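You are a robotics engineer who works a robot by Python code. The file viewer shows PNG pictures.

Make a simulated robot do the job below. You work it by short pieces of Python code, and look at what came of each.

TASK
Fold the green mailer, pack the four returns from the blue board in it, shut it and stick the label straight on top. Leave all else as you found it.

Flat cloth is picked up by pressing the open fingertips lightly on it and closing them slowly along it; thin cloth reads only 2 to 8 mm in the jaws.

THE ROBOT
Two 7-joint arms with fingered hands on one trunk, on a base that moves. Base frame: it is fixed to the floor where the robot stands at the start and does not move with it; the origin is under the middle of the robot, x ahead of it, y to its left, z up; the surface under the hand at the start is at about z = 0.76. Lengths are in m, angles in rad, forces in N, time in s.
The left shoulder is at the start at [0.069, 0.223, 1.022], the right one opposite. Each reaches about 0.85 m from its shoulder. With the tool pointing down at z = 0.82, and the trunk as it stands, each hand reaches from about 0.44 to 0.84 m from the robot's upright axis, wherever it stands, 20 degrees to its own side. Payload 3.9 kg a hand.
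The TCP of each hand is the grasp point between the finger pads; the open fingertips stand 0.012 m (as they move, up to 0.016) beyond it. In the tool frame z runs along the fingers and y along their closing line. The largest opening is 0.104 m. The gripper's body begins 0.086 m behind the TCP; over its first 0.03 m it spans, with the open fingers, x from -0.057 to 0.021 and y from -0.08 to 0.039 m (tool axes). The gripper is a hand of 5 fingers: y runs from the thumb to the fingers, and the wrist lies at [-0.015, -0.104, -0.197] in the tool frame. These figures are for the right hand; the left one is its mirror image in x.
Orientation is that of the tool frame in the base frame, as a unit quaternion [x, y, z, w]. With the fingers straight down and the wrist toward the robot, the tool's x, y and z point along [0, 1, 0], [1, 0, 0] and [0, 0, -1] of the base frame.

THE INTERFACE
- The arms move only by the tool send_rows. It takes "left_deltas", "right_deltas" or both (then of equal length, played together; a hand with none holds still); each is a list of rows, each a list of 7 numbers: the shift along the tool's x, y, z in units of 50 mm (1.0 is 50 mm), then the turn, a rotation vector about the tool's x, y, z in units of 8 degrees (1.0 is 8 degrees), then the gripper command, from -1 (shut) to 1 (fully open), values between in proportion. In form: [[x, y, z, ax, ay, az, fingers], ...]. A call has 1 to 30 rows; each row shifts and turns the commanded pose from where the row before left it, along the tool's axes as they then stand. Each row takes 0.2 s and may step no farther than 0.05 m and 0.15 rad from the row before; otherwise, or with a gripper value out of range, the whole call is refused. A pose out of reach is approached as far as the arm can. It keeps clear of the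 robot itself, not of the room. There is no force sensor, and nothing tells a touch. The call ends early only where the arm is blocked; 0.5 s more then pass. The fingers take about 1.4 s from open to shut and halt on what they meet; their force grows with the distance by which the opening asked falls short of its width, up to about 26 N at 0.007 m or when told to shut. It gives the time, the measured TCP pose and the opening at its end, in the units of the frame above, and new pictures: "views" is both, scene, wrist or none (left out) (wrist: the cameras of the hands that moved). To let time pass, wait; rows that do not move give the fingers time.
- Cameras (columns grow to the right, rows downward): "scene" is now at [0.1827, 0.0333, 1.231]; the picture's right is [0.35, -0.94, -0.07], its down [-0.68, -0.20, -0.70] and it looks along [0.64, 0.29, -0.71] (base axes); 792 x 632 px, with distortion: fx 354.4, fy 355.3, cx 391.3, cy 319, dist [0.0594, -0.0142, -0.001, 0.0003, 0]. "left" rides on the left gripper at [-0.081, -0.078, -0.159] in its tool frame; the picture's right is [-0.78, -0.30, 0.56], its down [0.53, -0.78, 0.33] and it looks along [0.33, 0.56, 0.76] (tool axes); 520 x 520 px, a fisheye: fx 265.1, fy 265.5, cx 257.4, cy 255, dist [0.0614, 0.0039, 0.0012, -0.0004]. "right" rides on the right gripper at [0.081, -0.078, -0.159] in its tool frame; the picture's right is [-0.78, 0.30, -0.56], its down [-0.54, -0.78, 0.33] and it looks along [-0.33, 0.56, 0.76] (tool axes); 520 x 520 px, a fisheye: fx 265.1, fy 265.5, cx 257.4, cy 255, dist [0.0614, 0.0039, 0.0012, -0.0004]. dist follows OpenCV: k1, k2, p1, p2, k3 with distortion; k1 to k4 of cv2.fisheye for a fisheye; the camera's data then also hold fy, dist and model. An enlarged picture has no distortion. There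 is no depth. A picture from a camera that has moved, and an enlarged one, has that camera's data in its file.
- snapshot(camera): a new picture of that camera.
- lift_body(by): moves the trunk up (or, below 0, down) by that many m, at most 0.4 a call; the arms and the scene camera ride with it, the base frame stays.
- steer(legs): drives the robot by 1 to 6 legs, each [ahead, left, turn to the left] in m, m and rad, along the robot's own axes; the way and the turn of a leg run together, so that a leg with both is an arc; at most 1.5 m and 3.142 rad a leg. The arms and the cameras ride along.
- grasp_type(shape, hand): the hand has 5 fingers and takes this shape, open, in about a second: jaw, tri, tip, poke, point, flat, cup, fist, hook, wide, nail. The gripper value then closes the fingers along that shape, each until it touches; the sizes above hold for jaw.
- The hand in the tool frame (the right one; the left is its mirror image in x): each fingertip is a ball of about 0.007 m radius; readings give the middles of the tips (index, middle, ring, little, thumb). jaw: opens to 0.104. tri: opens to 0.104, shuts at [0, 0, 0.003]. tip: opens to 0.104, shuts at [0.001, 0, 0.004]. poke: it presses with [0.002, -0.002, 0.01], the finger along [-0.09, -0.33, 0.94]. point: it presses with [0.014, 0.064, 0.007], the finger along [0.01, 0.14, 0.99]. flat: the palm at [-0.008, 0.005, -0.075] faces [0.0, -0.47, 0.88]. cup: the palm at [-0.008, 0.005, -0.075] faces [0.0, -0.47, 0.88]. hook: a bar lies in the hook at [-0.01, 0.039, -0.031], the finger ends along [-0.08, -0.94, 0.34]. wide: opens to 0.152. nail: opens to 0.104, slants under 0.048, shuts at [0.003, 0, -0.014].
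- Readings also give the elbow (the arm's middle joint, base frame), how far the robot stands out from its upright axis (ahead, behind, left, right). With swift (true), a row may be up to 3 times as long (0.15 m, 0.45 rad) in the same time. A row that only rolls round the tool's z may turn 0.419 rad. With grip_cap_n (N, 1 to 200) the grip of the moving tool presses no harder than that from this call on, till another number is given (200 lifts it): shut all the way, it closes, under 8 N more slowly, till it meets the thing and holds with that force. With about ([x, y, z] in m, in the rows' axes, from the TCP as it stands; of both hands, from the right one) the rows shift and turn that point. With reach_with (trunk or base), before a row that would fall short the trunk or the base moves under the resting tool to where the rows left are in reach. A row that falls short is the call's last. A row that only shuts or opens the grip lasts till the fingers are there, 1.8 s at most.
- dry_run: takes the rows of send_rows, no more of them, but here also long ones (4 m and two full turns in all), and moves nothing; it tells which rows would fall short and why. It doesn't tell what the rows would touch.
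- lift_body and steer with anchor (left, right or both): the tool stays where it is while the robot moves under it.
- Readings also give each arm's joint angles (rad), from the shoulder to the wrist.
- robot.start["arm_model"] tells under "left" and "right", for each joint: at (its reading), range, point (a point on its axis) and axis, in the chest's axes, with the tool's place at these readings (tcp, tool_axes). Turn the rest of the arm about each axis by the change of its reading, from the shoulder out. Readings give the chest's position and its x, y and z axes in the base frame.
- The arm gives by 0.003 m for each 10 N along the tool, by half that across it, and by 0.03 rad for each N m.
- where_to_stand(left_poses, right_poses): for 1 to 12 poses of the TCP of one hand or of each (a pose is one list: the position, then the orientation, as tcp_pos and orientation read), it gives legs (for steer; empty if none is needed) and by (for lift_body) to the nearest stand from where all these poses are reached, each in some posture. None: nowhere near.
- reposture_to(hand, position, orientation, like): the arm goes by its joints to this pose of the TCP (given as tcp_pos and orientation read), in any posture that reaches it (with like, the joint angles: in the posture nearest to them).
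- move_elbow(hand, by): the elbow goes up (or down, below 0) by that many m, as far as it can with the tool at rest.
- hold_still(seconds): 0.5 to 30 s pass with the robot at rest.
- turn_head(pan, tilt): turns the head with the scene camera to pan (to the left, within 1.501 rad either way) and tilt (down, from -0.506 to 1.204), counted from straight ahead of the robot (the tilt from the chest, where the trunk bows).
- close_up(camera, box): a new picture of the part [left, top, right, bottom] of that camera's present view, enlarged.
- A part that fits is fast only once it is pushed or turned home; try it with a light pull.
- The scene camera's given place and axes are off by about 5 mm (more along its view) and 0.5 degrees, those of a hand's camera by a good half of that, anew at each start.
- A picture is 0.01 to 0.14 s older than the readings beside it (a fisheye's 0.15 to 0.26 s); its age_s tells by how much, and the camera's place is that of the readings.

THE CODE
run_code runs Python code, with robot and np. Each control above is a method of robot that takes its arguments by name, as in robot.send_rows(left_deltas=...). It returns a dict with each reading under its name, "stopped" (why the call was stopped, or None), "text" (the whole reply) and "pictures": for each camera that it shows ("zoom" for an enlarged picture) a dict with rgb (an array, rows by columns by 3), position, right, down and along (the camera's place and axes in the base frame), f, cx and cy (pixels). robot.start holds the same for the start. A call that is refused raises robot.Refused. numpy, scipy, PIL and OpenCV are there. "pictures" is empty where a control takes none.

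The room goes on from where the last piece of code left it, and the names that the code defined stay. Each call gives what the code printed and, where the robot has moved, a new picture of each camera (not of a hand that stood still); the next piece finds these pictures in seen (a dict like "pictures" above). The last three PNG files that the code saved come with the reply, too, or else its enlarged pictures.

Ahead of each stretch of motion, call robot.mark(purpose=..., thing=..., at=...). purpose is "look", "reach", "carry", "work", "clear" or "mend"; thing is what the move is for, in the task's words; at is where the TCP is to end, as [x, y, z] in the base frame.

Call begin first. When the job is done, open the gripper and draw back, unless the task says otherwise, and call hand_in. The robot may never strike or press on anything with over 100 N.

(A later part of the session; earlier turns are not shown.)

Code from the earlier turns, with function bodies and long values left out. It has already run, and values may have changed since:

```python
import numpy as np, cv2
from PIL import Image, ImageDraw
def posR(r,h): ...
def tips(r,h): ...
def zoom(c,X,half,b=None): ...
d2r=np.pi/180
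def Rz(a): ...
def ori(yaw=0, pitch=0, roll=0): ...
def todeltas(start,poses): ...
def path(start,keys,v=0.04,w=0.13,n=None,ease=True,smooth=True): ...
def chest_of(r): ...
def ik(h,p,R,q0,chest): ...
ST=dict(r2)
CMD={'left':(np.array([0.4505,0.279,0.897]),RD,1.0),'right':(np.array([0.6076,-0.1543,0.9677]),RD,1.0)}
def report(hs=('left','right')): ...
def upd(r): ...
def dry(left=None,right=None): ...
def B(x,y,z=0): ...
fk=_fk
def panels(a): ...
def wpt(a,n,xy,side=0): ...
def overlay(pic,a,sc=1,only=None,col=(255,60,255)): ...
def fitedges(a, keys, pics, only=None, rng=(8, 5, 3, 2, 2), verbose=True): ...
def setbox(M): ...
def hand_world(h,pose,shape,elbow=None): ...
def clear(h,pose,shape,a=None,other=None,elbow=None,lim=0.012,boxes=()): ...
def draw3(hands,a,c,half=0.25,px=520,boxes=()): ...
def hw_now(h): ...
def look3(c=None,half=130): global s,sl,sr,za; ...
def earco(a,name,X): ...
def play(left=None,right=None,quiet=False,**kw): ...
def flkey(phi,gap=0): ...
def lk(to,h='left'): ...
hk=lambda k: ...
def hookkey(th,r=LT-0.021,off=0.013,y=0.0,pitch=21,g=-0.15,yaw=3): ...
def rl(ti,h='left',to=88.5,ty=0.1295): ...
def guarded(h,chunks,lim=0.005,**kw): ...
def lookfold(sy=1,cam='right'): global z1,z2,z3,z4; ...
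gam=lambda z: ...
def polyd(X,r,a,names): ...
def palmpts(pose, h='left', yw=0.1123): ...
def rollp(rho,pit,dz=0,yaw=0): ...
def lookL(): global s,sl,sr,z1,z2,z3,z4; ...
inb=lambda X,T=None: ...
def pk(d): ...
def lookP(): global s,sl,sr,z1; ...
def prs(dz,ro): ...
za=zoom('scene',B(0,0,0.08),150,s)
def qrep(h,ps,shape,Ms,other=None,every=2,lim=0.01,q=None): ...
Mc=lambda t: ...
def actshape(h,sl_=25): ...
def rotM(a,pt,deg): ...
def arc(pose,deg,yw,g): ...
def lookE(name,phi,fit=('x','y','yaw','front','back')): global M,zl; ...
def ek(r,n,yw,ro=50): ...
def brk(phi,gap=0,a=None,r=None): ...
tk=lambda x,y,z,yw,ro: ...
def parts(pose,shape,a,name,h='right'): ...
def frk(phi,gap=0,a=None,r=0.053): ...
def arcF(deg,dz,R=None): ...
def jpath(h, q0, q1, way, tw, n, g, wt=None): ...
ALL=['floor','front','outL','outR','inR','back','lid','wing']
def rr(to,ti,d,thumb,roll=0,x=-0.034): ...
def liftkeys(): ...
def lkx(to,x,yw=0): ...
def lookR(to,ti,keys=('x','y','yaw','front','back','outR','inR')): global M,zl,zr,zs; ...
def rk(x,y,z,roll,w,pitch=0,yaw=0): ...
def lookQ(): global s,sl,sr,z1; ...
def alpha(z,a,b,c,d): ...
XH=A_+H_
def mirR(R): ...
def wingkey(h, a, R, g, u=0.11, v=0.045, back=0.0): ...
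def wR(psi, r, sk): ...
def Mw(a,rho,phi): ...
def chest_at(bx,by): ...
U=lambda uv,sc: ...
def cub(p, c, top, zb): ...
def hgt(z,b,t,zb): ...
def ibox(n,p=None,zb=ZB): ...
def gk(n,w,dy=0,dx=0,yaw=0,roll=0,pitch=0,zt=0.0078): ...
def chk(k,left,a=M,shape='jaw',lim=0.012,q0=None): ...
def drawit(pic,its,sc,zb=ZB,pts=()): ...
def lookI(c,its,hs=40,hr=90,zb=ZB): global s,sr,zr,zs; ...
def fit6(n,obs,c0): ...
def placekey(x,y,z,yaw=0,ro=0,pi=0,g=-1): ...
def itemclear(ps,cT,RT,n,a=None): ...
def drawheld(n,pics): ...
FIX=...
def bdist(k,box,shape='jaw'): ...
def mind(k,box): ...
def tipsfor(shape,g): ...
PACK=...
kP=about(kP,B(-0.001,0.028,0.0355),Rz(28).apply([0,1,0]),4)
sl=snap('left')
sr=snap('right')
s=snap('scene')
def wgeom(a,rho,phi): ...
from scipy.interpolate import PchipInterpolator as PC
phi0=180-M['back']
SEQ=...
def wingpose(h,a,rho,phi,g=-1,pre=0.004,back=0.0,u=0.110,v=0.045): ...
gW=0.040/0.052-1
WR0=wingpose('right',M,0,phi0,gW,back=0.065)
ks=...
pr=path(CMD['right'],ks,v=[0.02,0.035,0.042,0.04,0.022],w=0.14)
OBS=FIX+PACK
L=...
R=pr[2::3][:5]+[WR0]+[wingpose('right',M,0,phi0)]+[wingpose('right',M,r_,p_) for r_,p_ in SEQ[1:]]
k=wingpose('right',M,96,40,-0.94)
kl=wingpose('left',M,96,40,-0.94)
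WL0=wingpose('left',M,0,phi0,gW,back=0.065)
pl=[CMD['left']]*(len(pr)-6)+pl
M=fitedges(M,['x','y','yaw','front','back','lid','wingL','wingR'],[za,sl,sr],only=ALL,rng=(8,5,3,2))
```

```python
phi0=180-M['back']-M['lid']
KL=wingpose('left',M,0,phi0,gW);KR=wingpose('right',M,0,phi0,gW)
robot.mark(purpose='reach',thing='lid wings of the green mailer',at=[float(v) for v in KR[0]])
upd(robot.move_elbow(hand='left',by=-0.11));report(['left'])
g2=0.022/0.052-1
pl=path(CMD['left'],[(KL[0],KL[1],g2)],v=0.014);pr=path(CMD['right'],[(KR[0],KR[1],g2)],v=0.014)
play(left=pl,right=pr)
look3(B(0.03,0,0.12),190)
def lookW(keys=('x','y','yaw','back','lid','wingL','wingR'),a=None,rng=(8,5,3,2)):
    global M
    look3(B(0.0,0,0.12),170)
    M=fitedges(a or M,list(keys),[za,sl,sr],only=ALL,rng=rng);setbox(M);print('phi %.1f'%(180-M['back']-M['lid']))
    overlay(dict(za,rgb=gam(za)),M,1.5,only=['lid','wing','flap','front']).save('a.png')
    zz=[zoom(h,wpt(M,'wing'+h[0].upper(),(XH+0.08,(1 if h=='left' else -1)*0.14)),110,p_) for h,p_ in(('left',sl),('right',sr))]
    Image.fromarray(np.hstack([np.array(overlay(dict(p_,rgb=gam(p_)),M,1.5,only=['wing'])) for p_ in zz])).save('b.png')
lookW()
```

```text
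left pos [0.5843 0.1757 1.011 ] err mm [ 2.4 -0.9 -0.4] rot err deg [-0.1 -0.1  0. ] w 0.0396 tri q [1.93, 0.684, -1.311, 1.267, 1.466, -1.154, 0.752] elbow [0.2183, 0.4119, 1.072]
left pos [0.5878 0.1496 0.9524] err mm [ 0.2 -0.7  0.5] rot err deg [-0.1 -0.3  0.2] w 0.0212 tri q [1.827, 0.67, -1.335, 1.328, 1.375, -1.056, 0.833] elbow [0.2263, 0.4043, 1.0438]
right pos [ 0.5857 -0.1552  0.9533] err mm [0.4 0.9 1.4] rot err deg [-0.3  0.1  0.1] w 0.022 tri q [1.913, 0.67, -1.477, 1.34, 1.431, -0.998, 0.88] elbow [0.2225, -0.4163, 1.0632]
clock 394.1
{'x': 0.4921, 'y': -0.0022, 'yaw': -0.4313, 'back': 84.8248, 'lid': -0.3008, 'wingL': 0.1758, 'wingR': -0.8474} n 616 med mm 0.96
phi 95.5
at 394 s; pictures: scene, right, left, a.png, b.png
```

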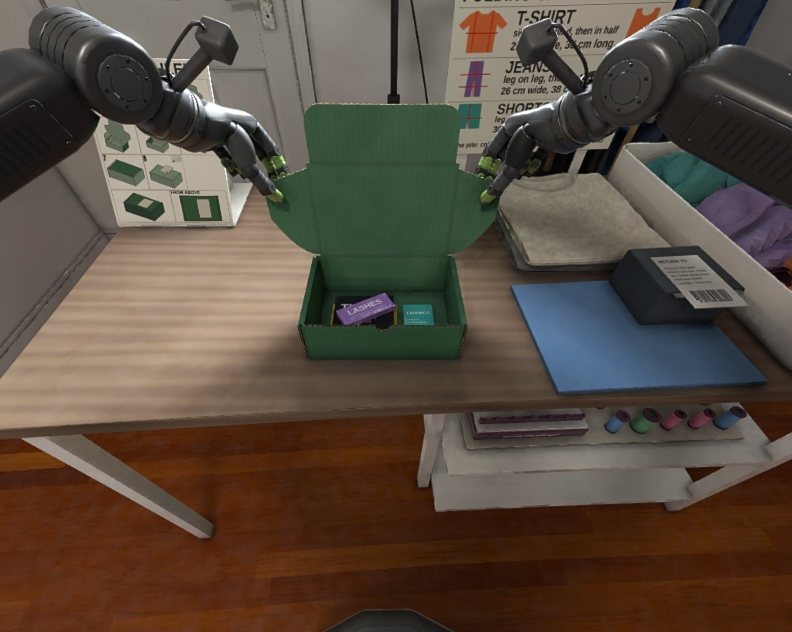

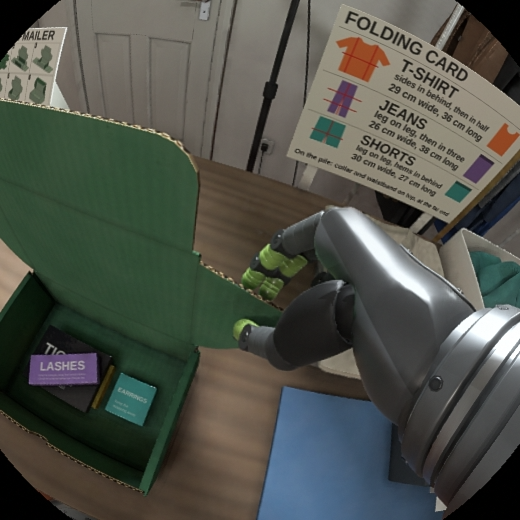

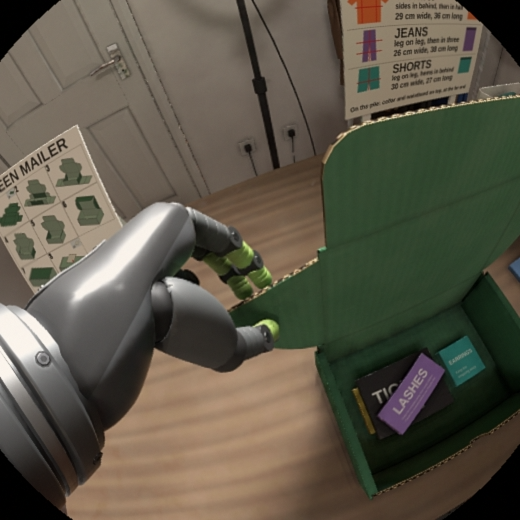

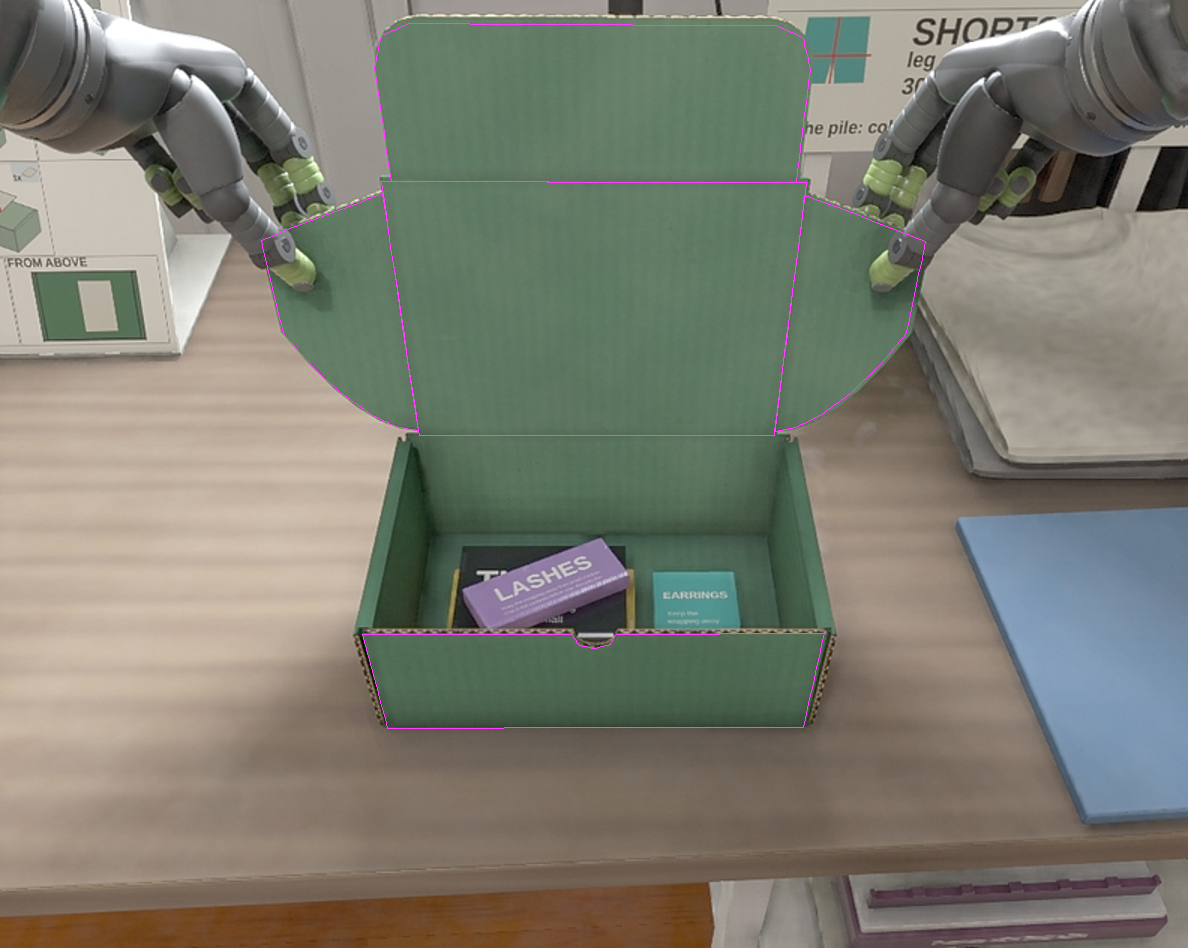

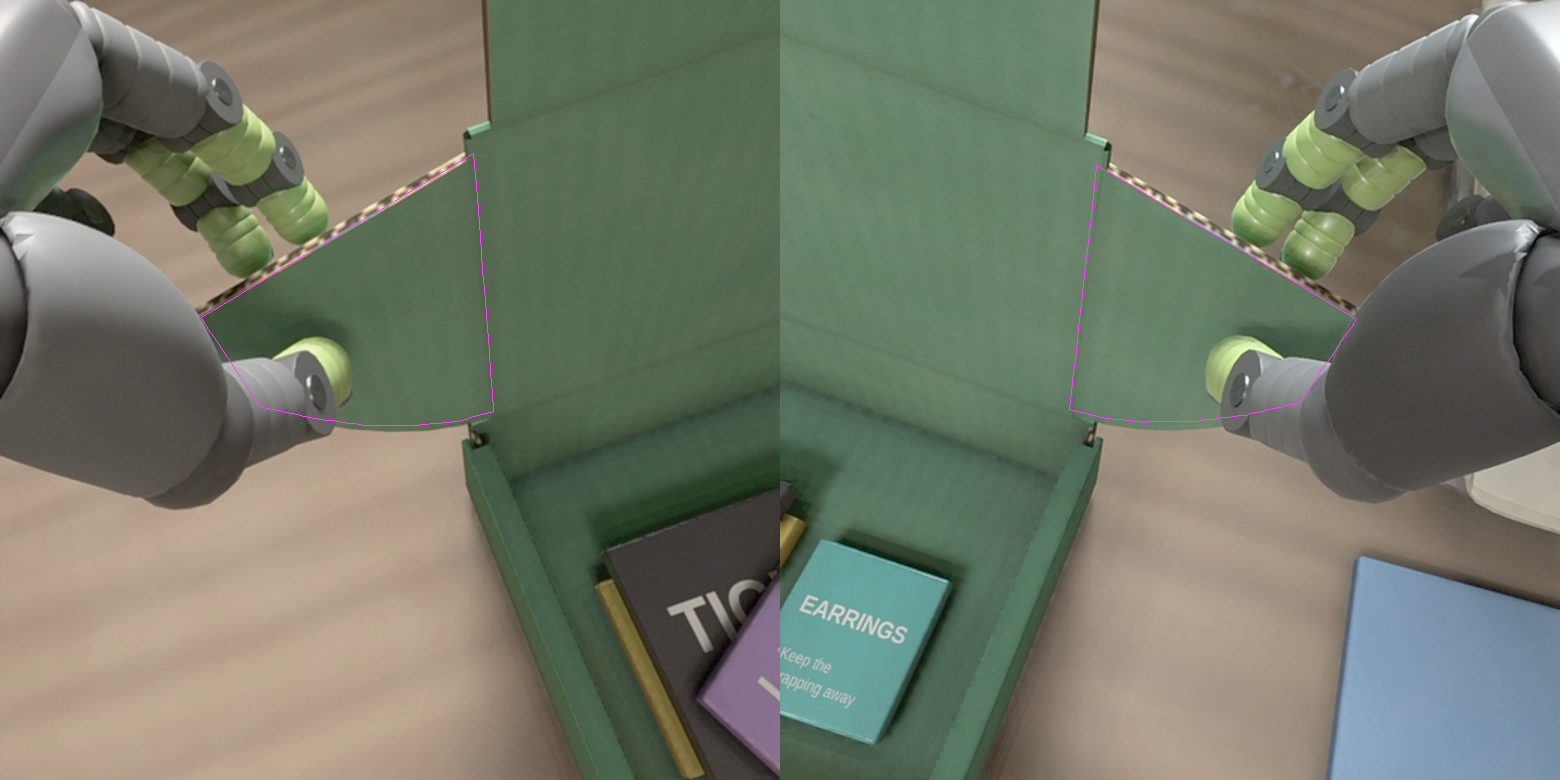

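```python
MW=dict(M);phi0=180-M['back']-M['lid']
SEQ=[(r_,phi0-2.5*r_/96) for r_ in(3,7,12,18,25,33,41,49,57,65,73,81,88,93,96)]
robot.mark(purpose='work',thing='lid wings of the green mailer (fold in)',at=[float(v) for v in wingpose('right',MW,96,93)[0]])
play(left=[(*CMD['left'][:2],-1)],right=[(*CMD['right'][:2],-1)])
print(np.array(ST['left_fingertips']),np.array(ST['right_fingertips']))
def wrows(seq,**kw):
    o={}
    for h in('left','right'):
        o[h]=[wingpose(h,MW,r_,p_,**kw) for r_,p_ in seq];rows=np.array(todeltas(CMD[h],o[h]));assert np.linalg.norm(rows[:,3:6],axis=1).max()*8*d2r<0.149,np.linalg.norm(rows[:,3:6],axis=1)*8*d2r
    return o
seq=[(r_,phi0-2.5*r_/96) for r_ in(2,5.5,9.5,14,19.5,26,33,41)]
play(**wrows(seq))
lookW(a=dict(M,wingL=38,wingR=38,lid=2))
```

```text
left pos [0.5875 0.1502 0.9526] err mm [-0.1 -0.1  0.7] rot err deg [-0.1 -0.1  0.1] w 0.0001 tri q [1.827, 0.668, -1.335, 1.326, 1.375, -1.056, 0.833] elbow [0.2263, 0.4043, 1.0438]
right pos [ 0.5857 -0.1549  0.953 ] err mm [0.4 1.2 1.1] rot err deg [-0.3  0.1  0.1] w 0.0 tri q [1.913, 0.67, -1.477, 1.34, 1.433, -0.998, 0.881] elbow [0.2225, -0.4163, 1.0632]
clock 395.5
[[-0.0074  0.0052  0.0046]
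 [ 0.01    0.0051  0.0024]
 [ 0.025  -0.0067 -0.0565]
 [ 0.0362 -0.0077 -0.064 ]
 [ 0.0006 -0.0065  0.0033]] [[ 0.0076  0.0052  0.0033]
 [-0.0072  0.0045  0.0045]
 [-0.0249 -0.0071 -0.0586]
 [-0.0366 -0.0081 -0.064 ]
 [ 0.0011 -0.0082  0.0023]]
left pos [0.555  0.1377 0.954 ] err mm [ 0.3  2.7 -0.4] rot err deg [ 0.2 -0.1  0.5] w 0.0001 tri q [1.95, 0.522, -1.492, 1.576, 0.934, -1.618, 2.002] elbow [0.2477, 0.3667, 1.0719]
right pos [ 0.5539 -0.1438  0.9549] err mm [ 1.3 -3.5  0.5] rot err deg [-0.4 -0.2 -0.4] w 0.0 tri q [2.053, 0.506, -1.637, 1.576, 1.019, -1.557, 2.073] elbow [0.2459, -0.3709, 1.1004]
clock 397.6
{'x': 0.4987, 'y': 0.0012, 'yaw': -2.1942, 'back': 86.2991, 'lid': 1.0397, 'wingL': 45.8112, 'wingR': 33.1054} n 424 med mm 0.89
phi 92.7
at 398 s; pictures: scene, right, left, a.png, b.png
```

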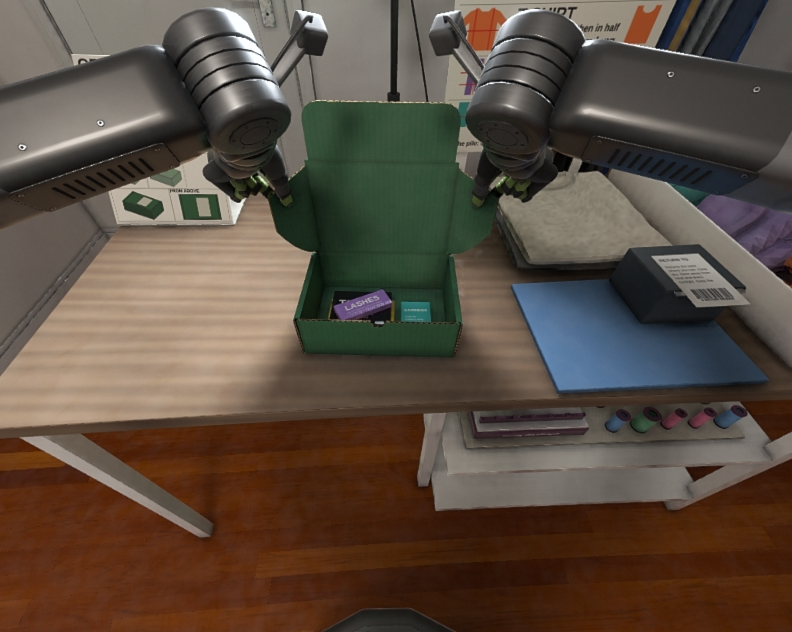

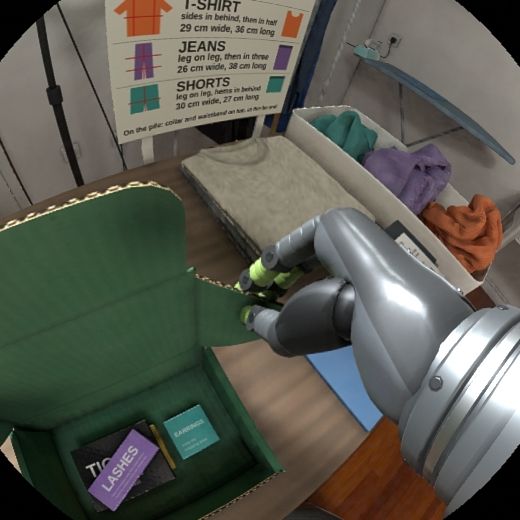

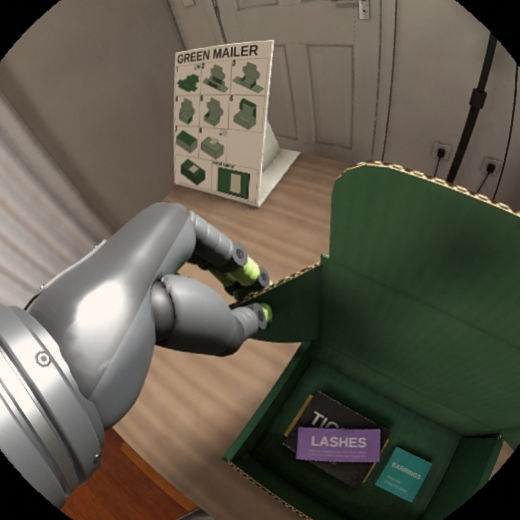

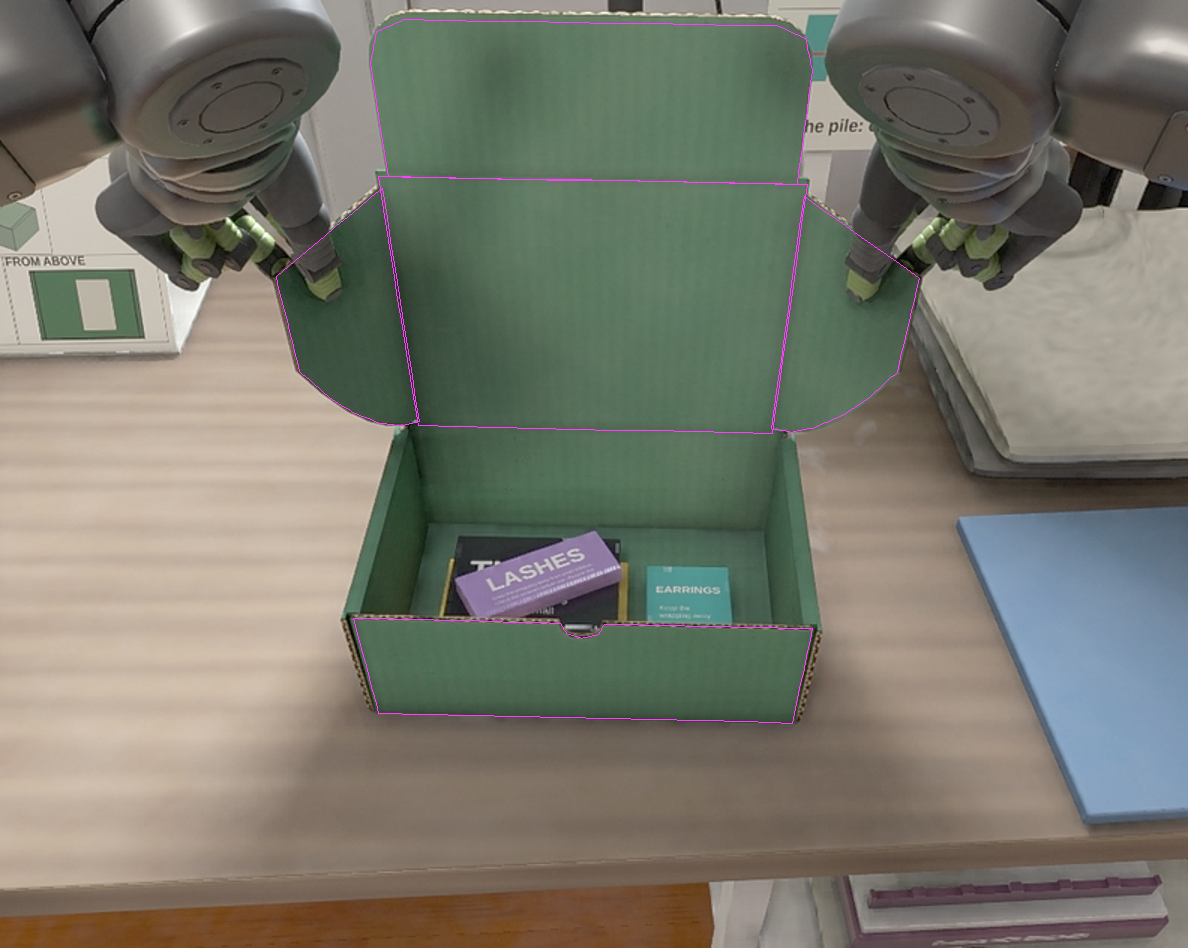

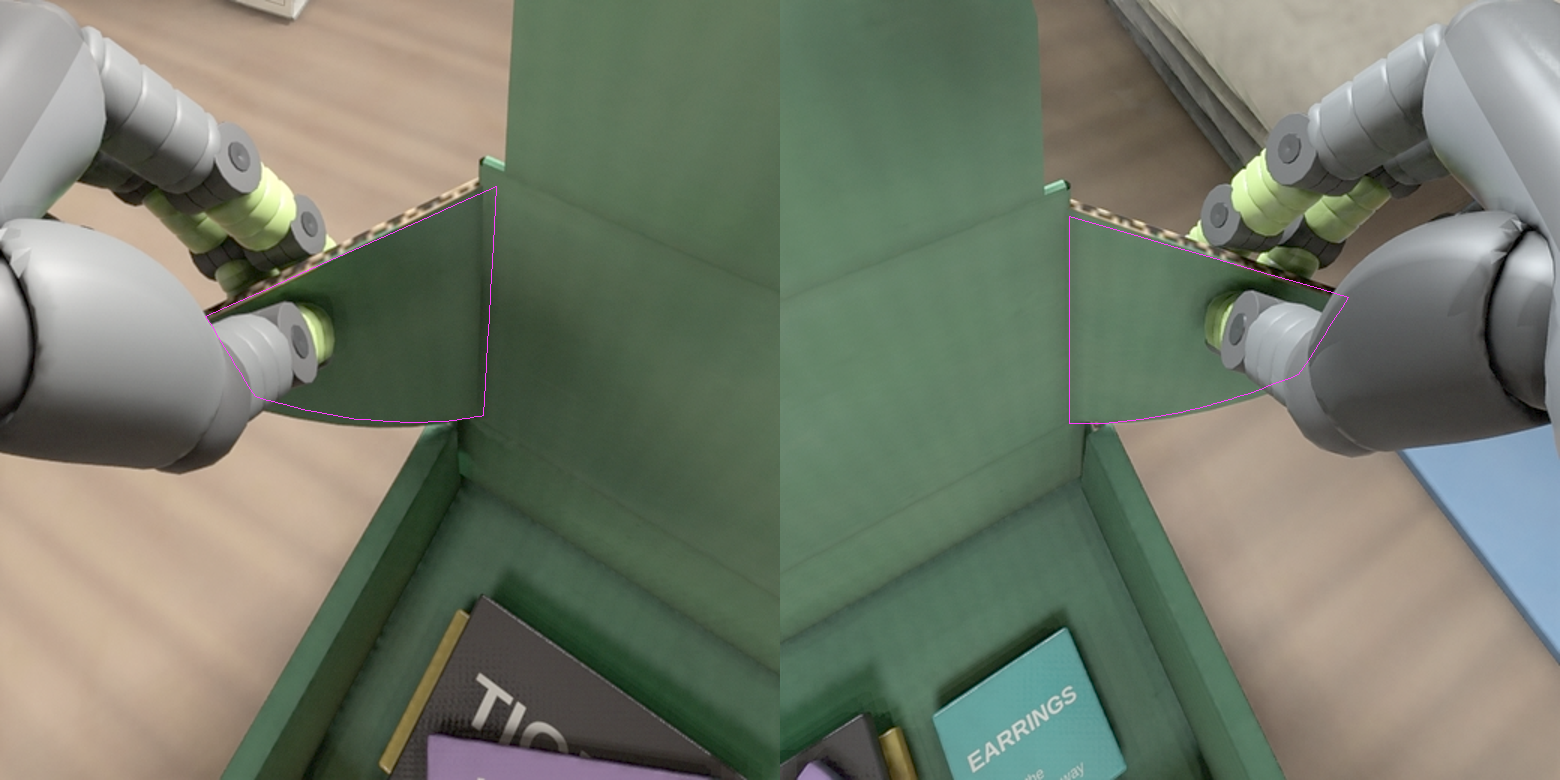

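```python
seq=[(r_,phi0-2.5*r_/96) for r_ in(45,52,60,68,76,81)]
play(**wrows(seq))
lookW(a=dict(M,wingL=82,wingR=76,lid=2))
print(np.array(ST['left_fingertips'])[[0,1,4]],np.array(ST['right_fingertips'])[[0,1,4]])
```

```text
left pos [0.5387 0.1103 0.9561] err mm [1.2 1.9 1.3] rot err deg [ 0.1 -0.1  0.8] w 0.0001 tri q [1.939, 0.379, -1.415, 1.435, 1.065, -1.852, 2.37] elbow [0.2663, 0.3234, 1.0742]
right pos [ 0.5368 -0.1158  0.9547] err mm [ 1.  -2.4 -0.1] rot err deg [-0.5 -0.2 -0.6] w 0.0 tri q [2.042, 0.368, -1.569, 1.428, 1.183, -1.772, 2.431] elbow [0.2609, -0.3267, 1.1057]
clock 399.4
{'x': 0.4921, 'y': -0.0019, 'yaw': -1.2861, 'back': 85.5554, 'lid': 0.0924, 'wingL': 82.7598, 'wingR': 86.4002} n 475 med mm 1.09
phi 94.4
[[-0.0086  0.0064  0.0054]
 [ 0.0077  0.0055  0.0021]
 [-0.0007 -0.0066  0.0024]] [[ 0.0087  0.0053  0.0046]
 [-0.0082  0.0034  0.0029]
 [ 0.0016 -0.0089  0.0034]]
at 399 s; pictures: scene, right, left, a.png, b.png
```

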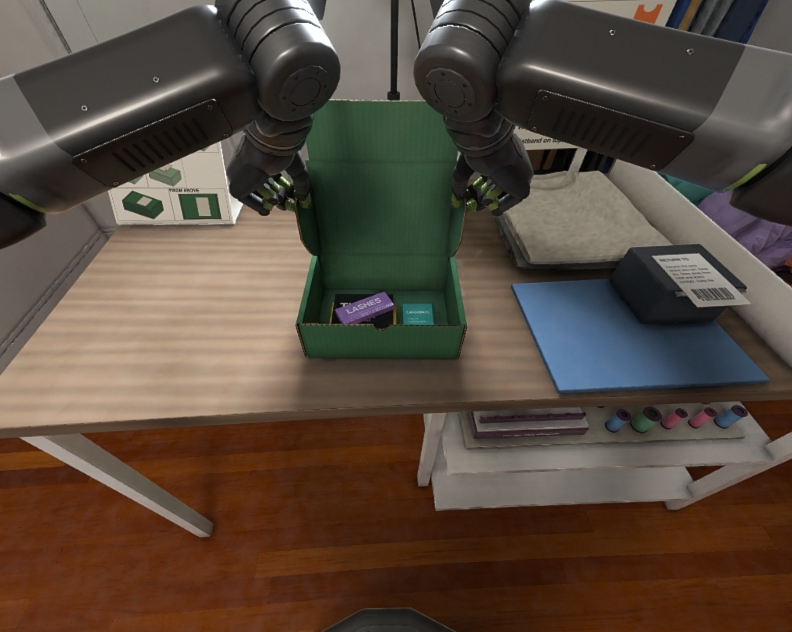

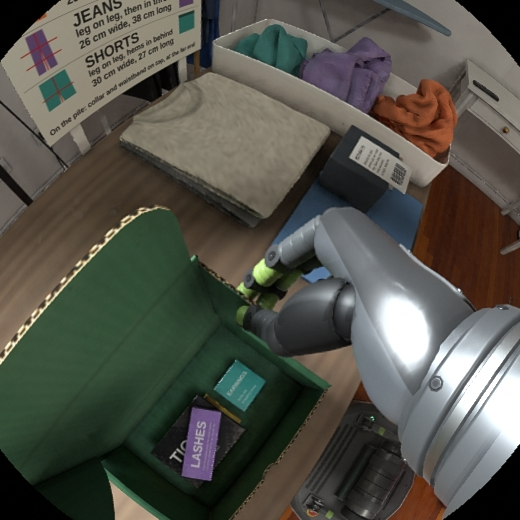

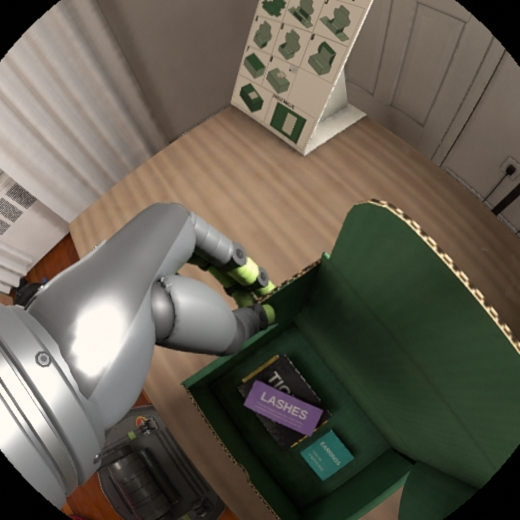

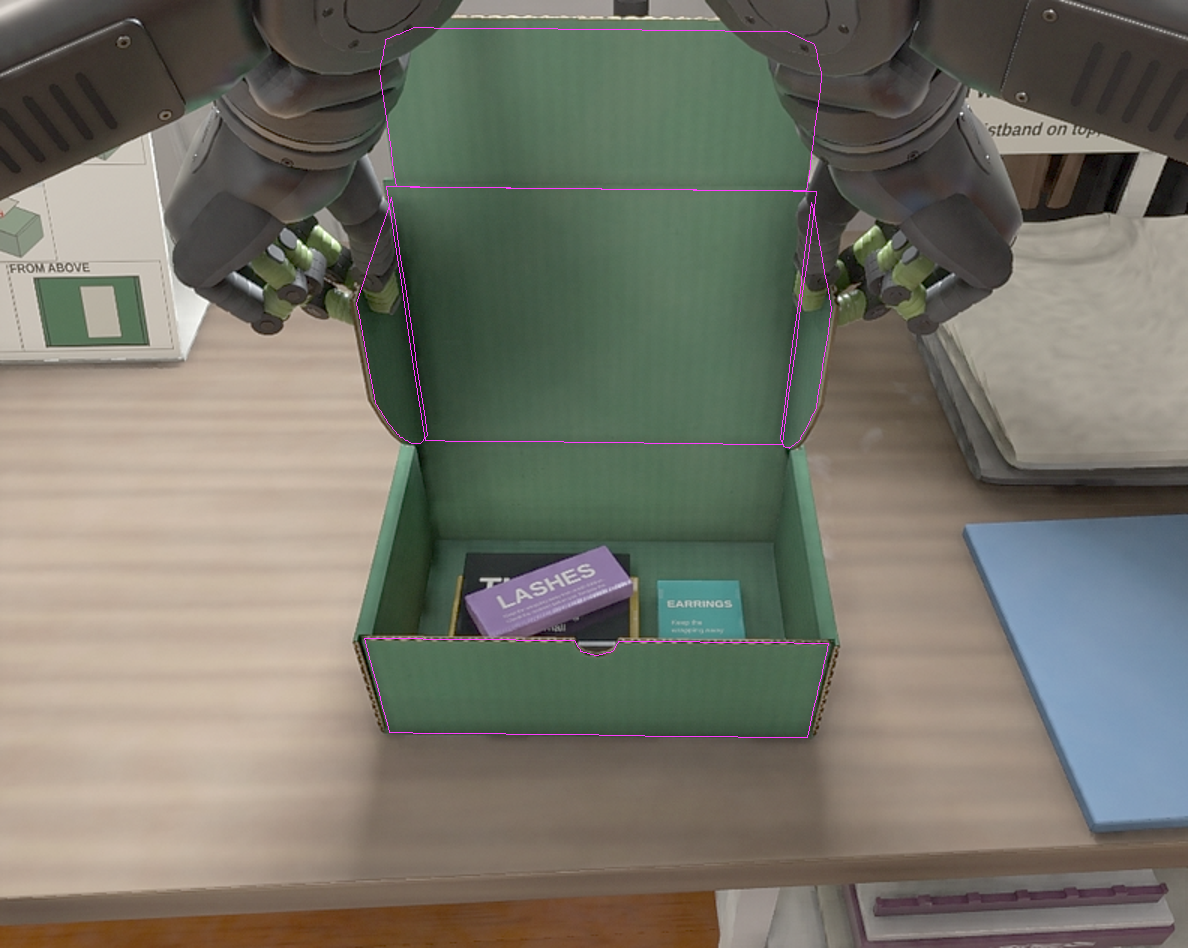

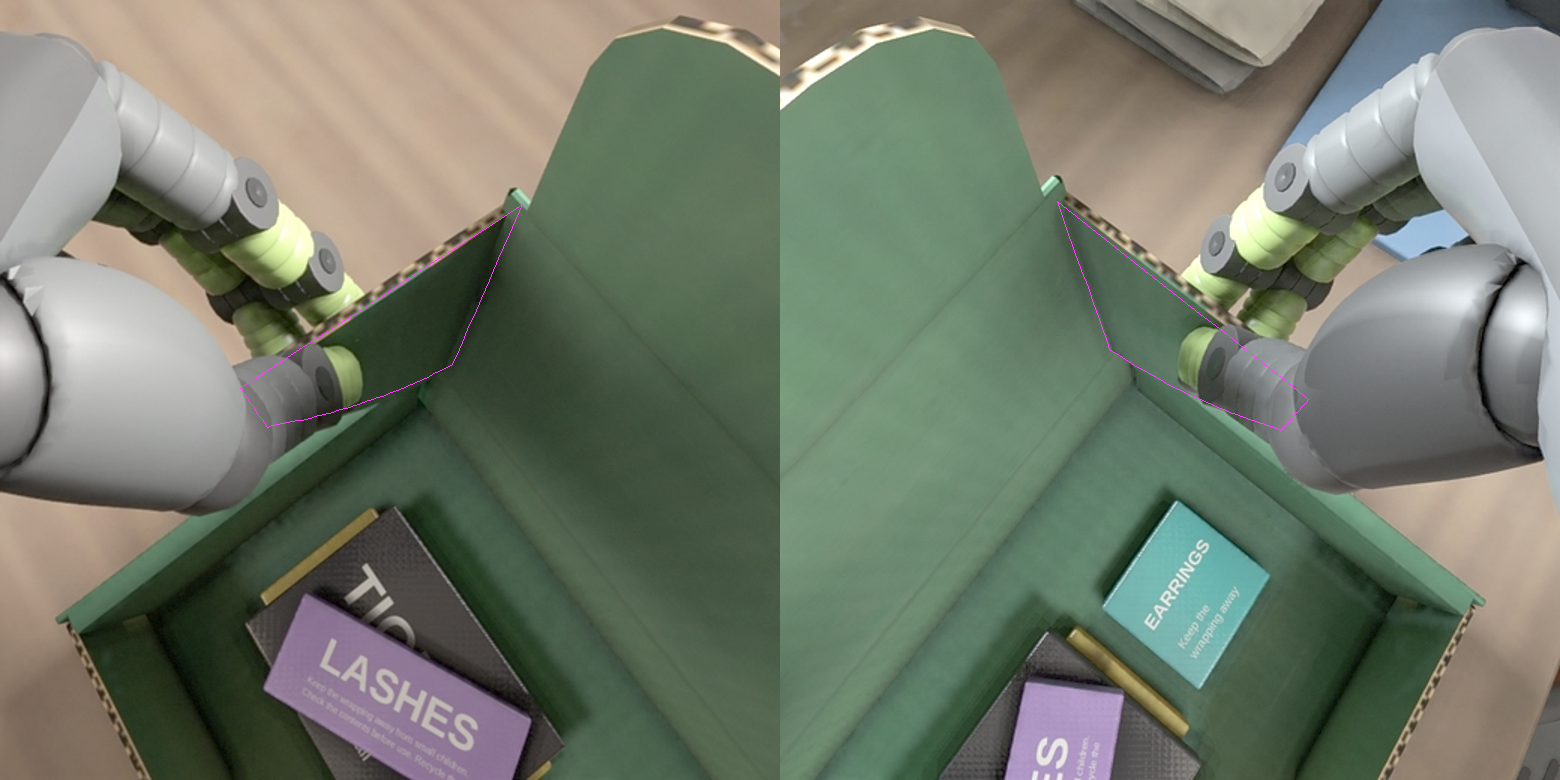

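```python
robot.mark(purpose='work',thing='lid of the green mailer (lower it, wings inside)',at=[float(v) for v in wingpose('right',MW,94,40)[0]])
seq=[(85,93.3),(90,93.1),(93.5,92),(94,88.5),(94,84),(94,79),(94,74),(94,71)]
play(**wrows(seq))
lookW(a=dict(M,wingL=97,wingR=97,lid=180-85.5-71))
```

```text
left pos [0.4959 0.1029 0.9358] err mm [-0.6  4.2  4.5] rot err deg [ 0.3 -0.4  1.2] w 0.0001 tri q [1.833, 0.508, -1.396, 1.831, 0.906, -1.834, 2.745] elbow [0.2562, 0.3624, 1.042]
right pos [ 0.4965 -0.1086  0.9373] err mm [ 1.6 -5.4  6. ] rot err deg [-0.3 -0.8 -1.3] w 0.0 tri q [1.967, 0.496, -1.559, 1.824, 1.007, -1.752, 2.845] elbow [0.25, -0.3668, 1.081]
clock 401.4
{'x': 0.4894, 'y': -0.0013, 'yaw': -1.2525, 'back': 90.6751, 'lid': 12.7304, 'wingL': 98.7608, 'wingR': 97.7106} n 482 med mm 1.07
phi 76.6
at 401 s; pictures: scene, right, left, a.png, b.png
```

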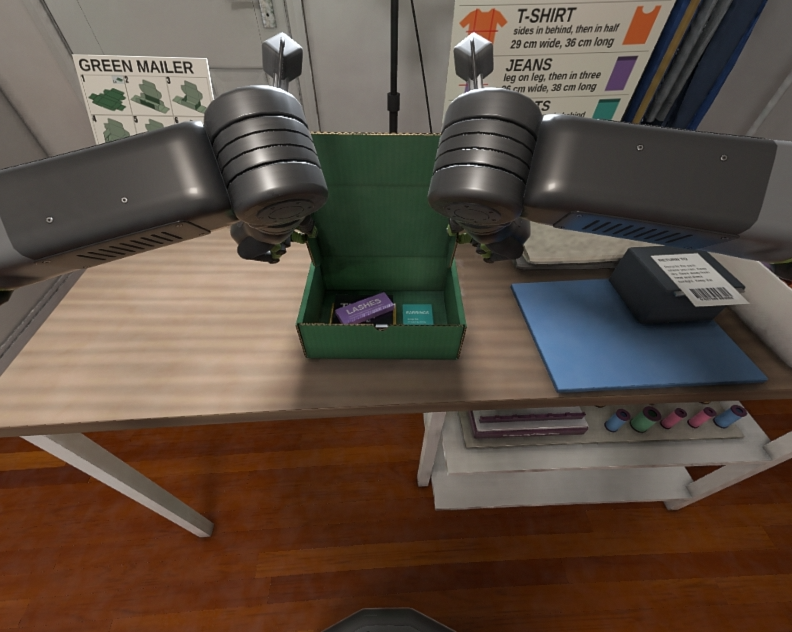

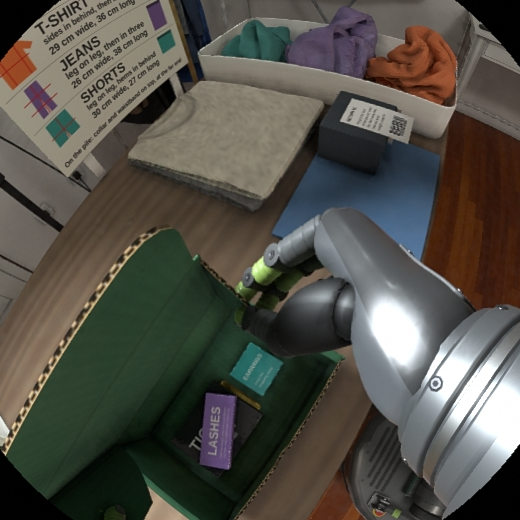

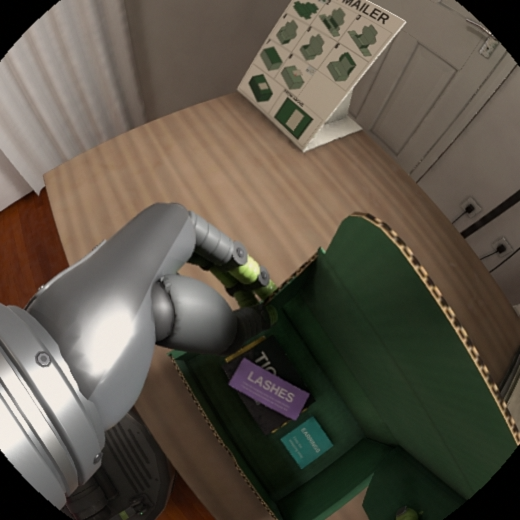

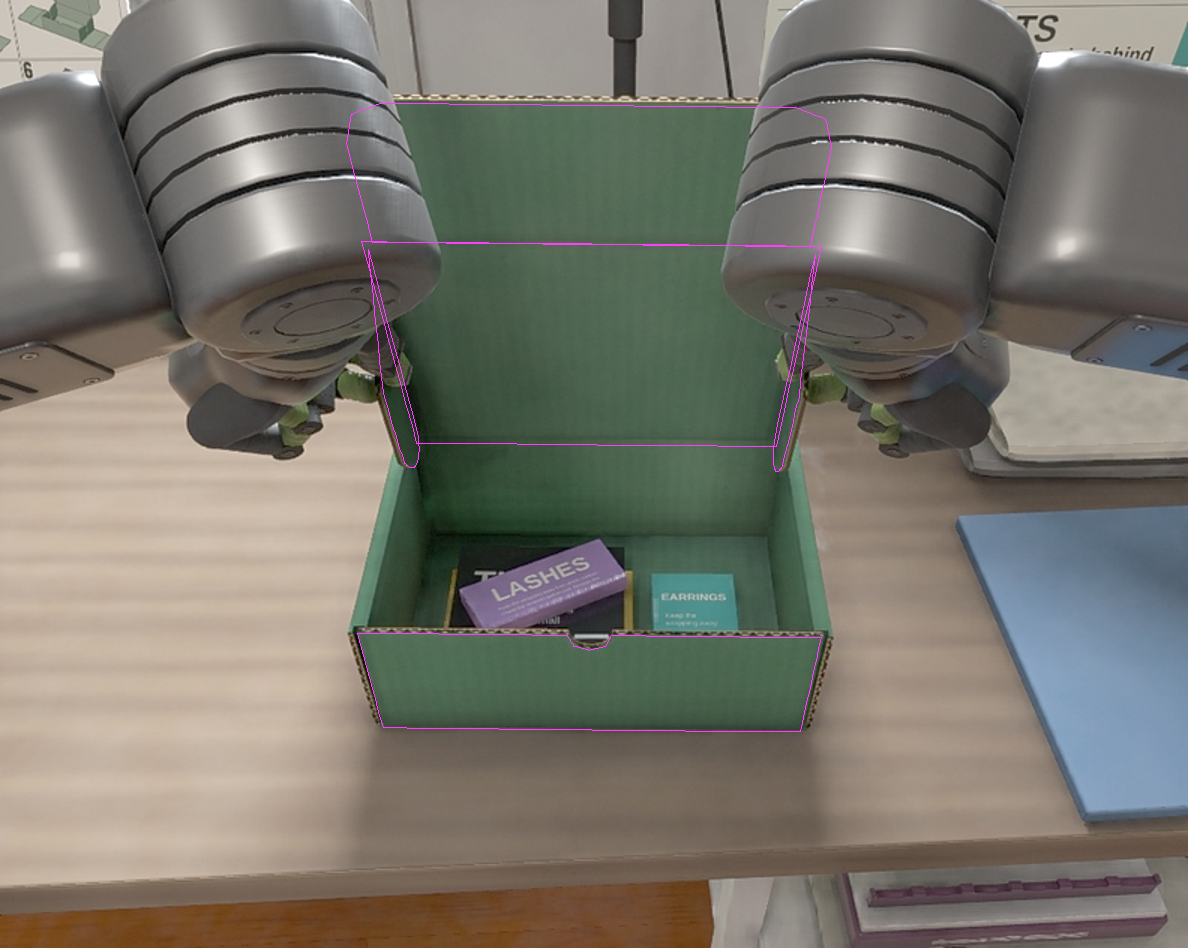

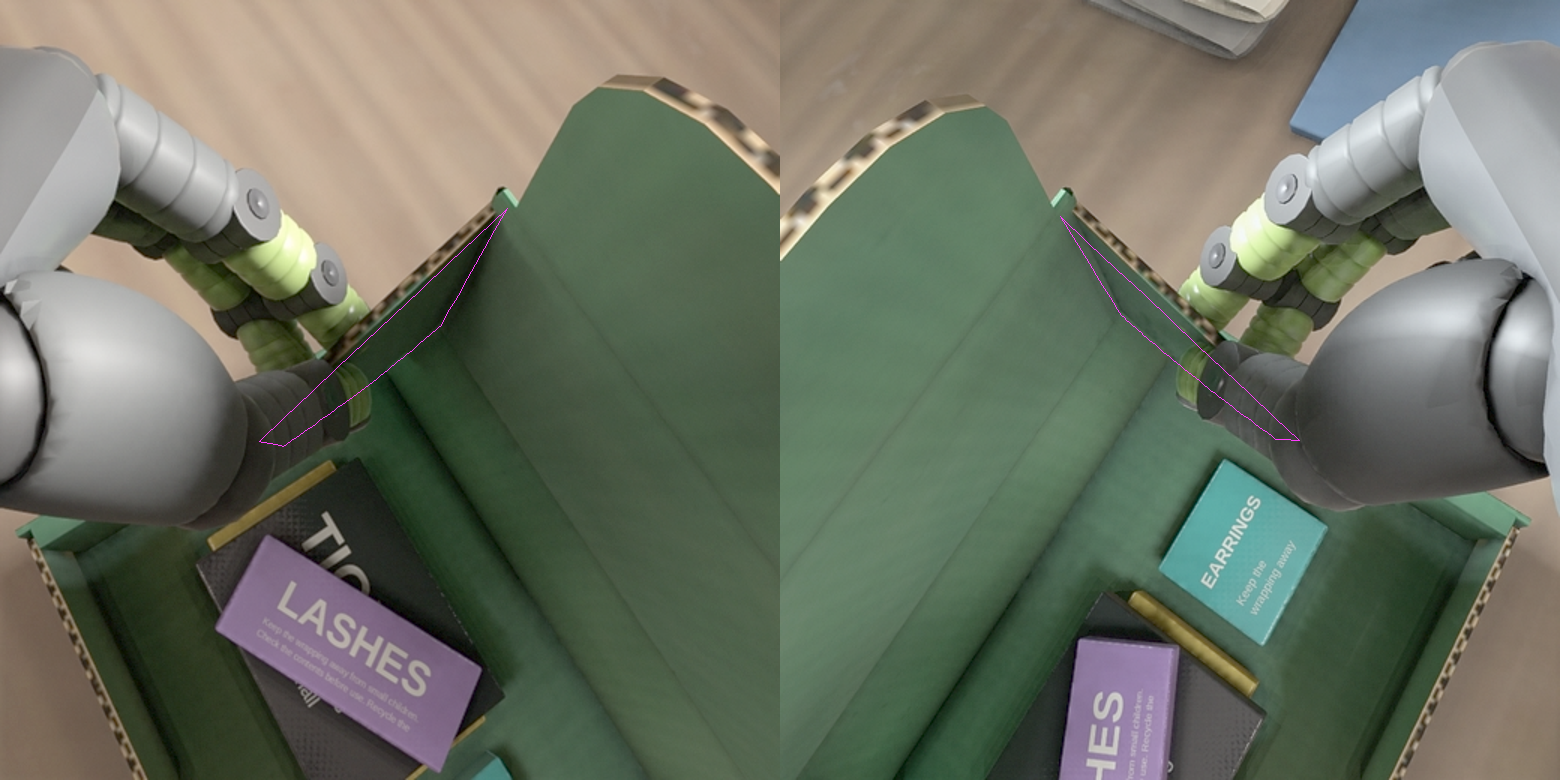

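```python
def inwing(h,a):
    T=panels(a)['wing'+h[0].upper()][0];Y=(tips(ST,h)[[0,1,4]]-T[:3,3])@T[:3,:3];return np.c_[Y[:,0]-XH,abs(Y[:,1])-0.107,Y[:,2]-0.0015]
for h in('left','right'): print(h,inwing(h,M))
MW=dict(M)
for h in('left','right'):
    k=wingpose(h,MW,94,76.6);print(h,(k[0]-posR(ST,h)[0]).round(4),(k[0]-CMD[h][0]).round(4))
zz=[zoom('right',B(0.07,0.105,0.08),30,sr),zoom('left',B(0.07,-0.105,0.08),30,sl)]
Image.fromarray(np.hstack([cv2.resize(gam(z),(800,800),interpolation=cv2.INTER_CUBIC) for z in zz])).save('a.png')
zz=[zoom('scene',B(0.06,0.108,0.085),22,s),zoom('scene',B(0.06,-0.108,0.085),22,s)]
Image.fromarray(np.hstack([gam(z) for z in zz])).save('b.png')
```

```text
left [[ 0.1086  0.0343 -0.0061]
 [ 0.1032  0.0512 -0.0085]
 [ 0.1104  0.0469  0.0041]]
right [[ 0.1097  0.0297 -0.006 ]
 [ 0.103   0.0474 -0.0087]
 [ 0.1113  0.0413  0.0043]]
left [ 0.0006 -0.0034  0.0032] [0.0001 0.0008 0.0076]
right [-0.0044  0.0063  0.0017] [-0.0028  0.0009  0.0076]
at 401 s; pictures: a.png, b.png
```

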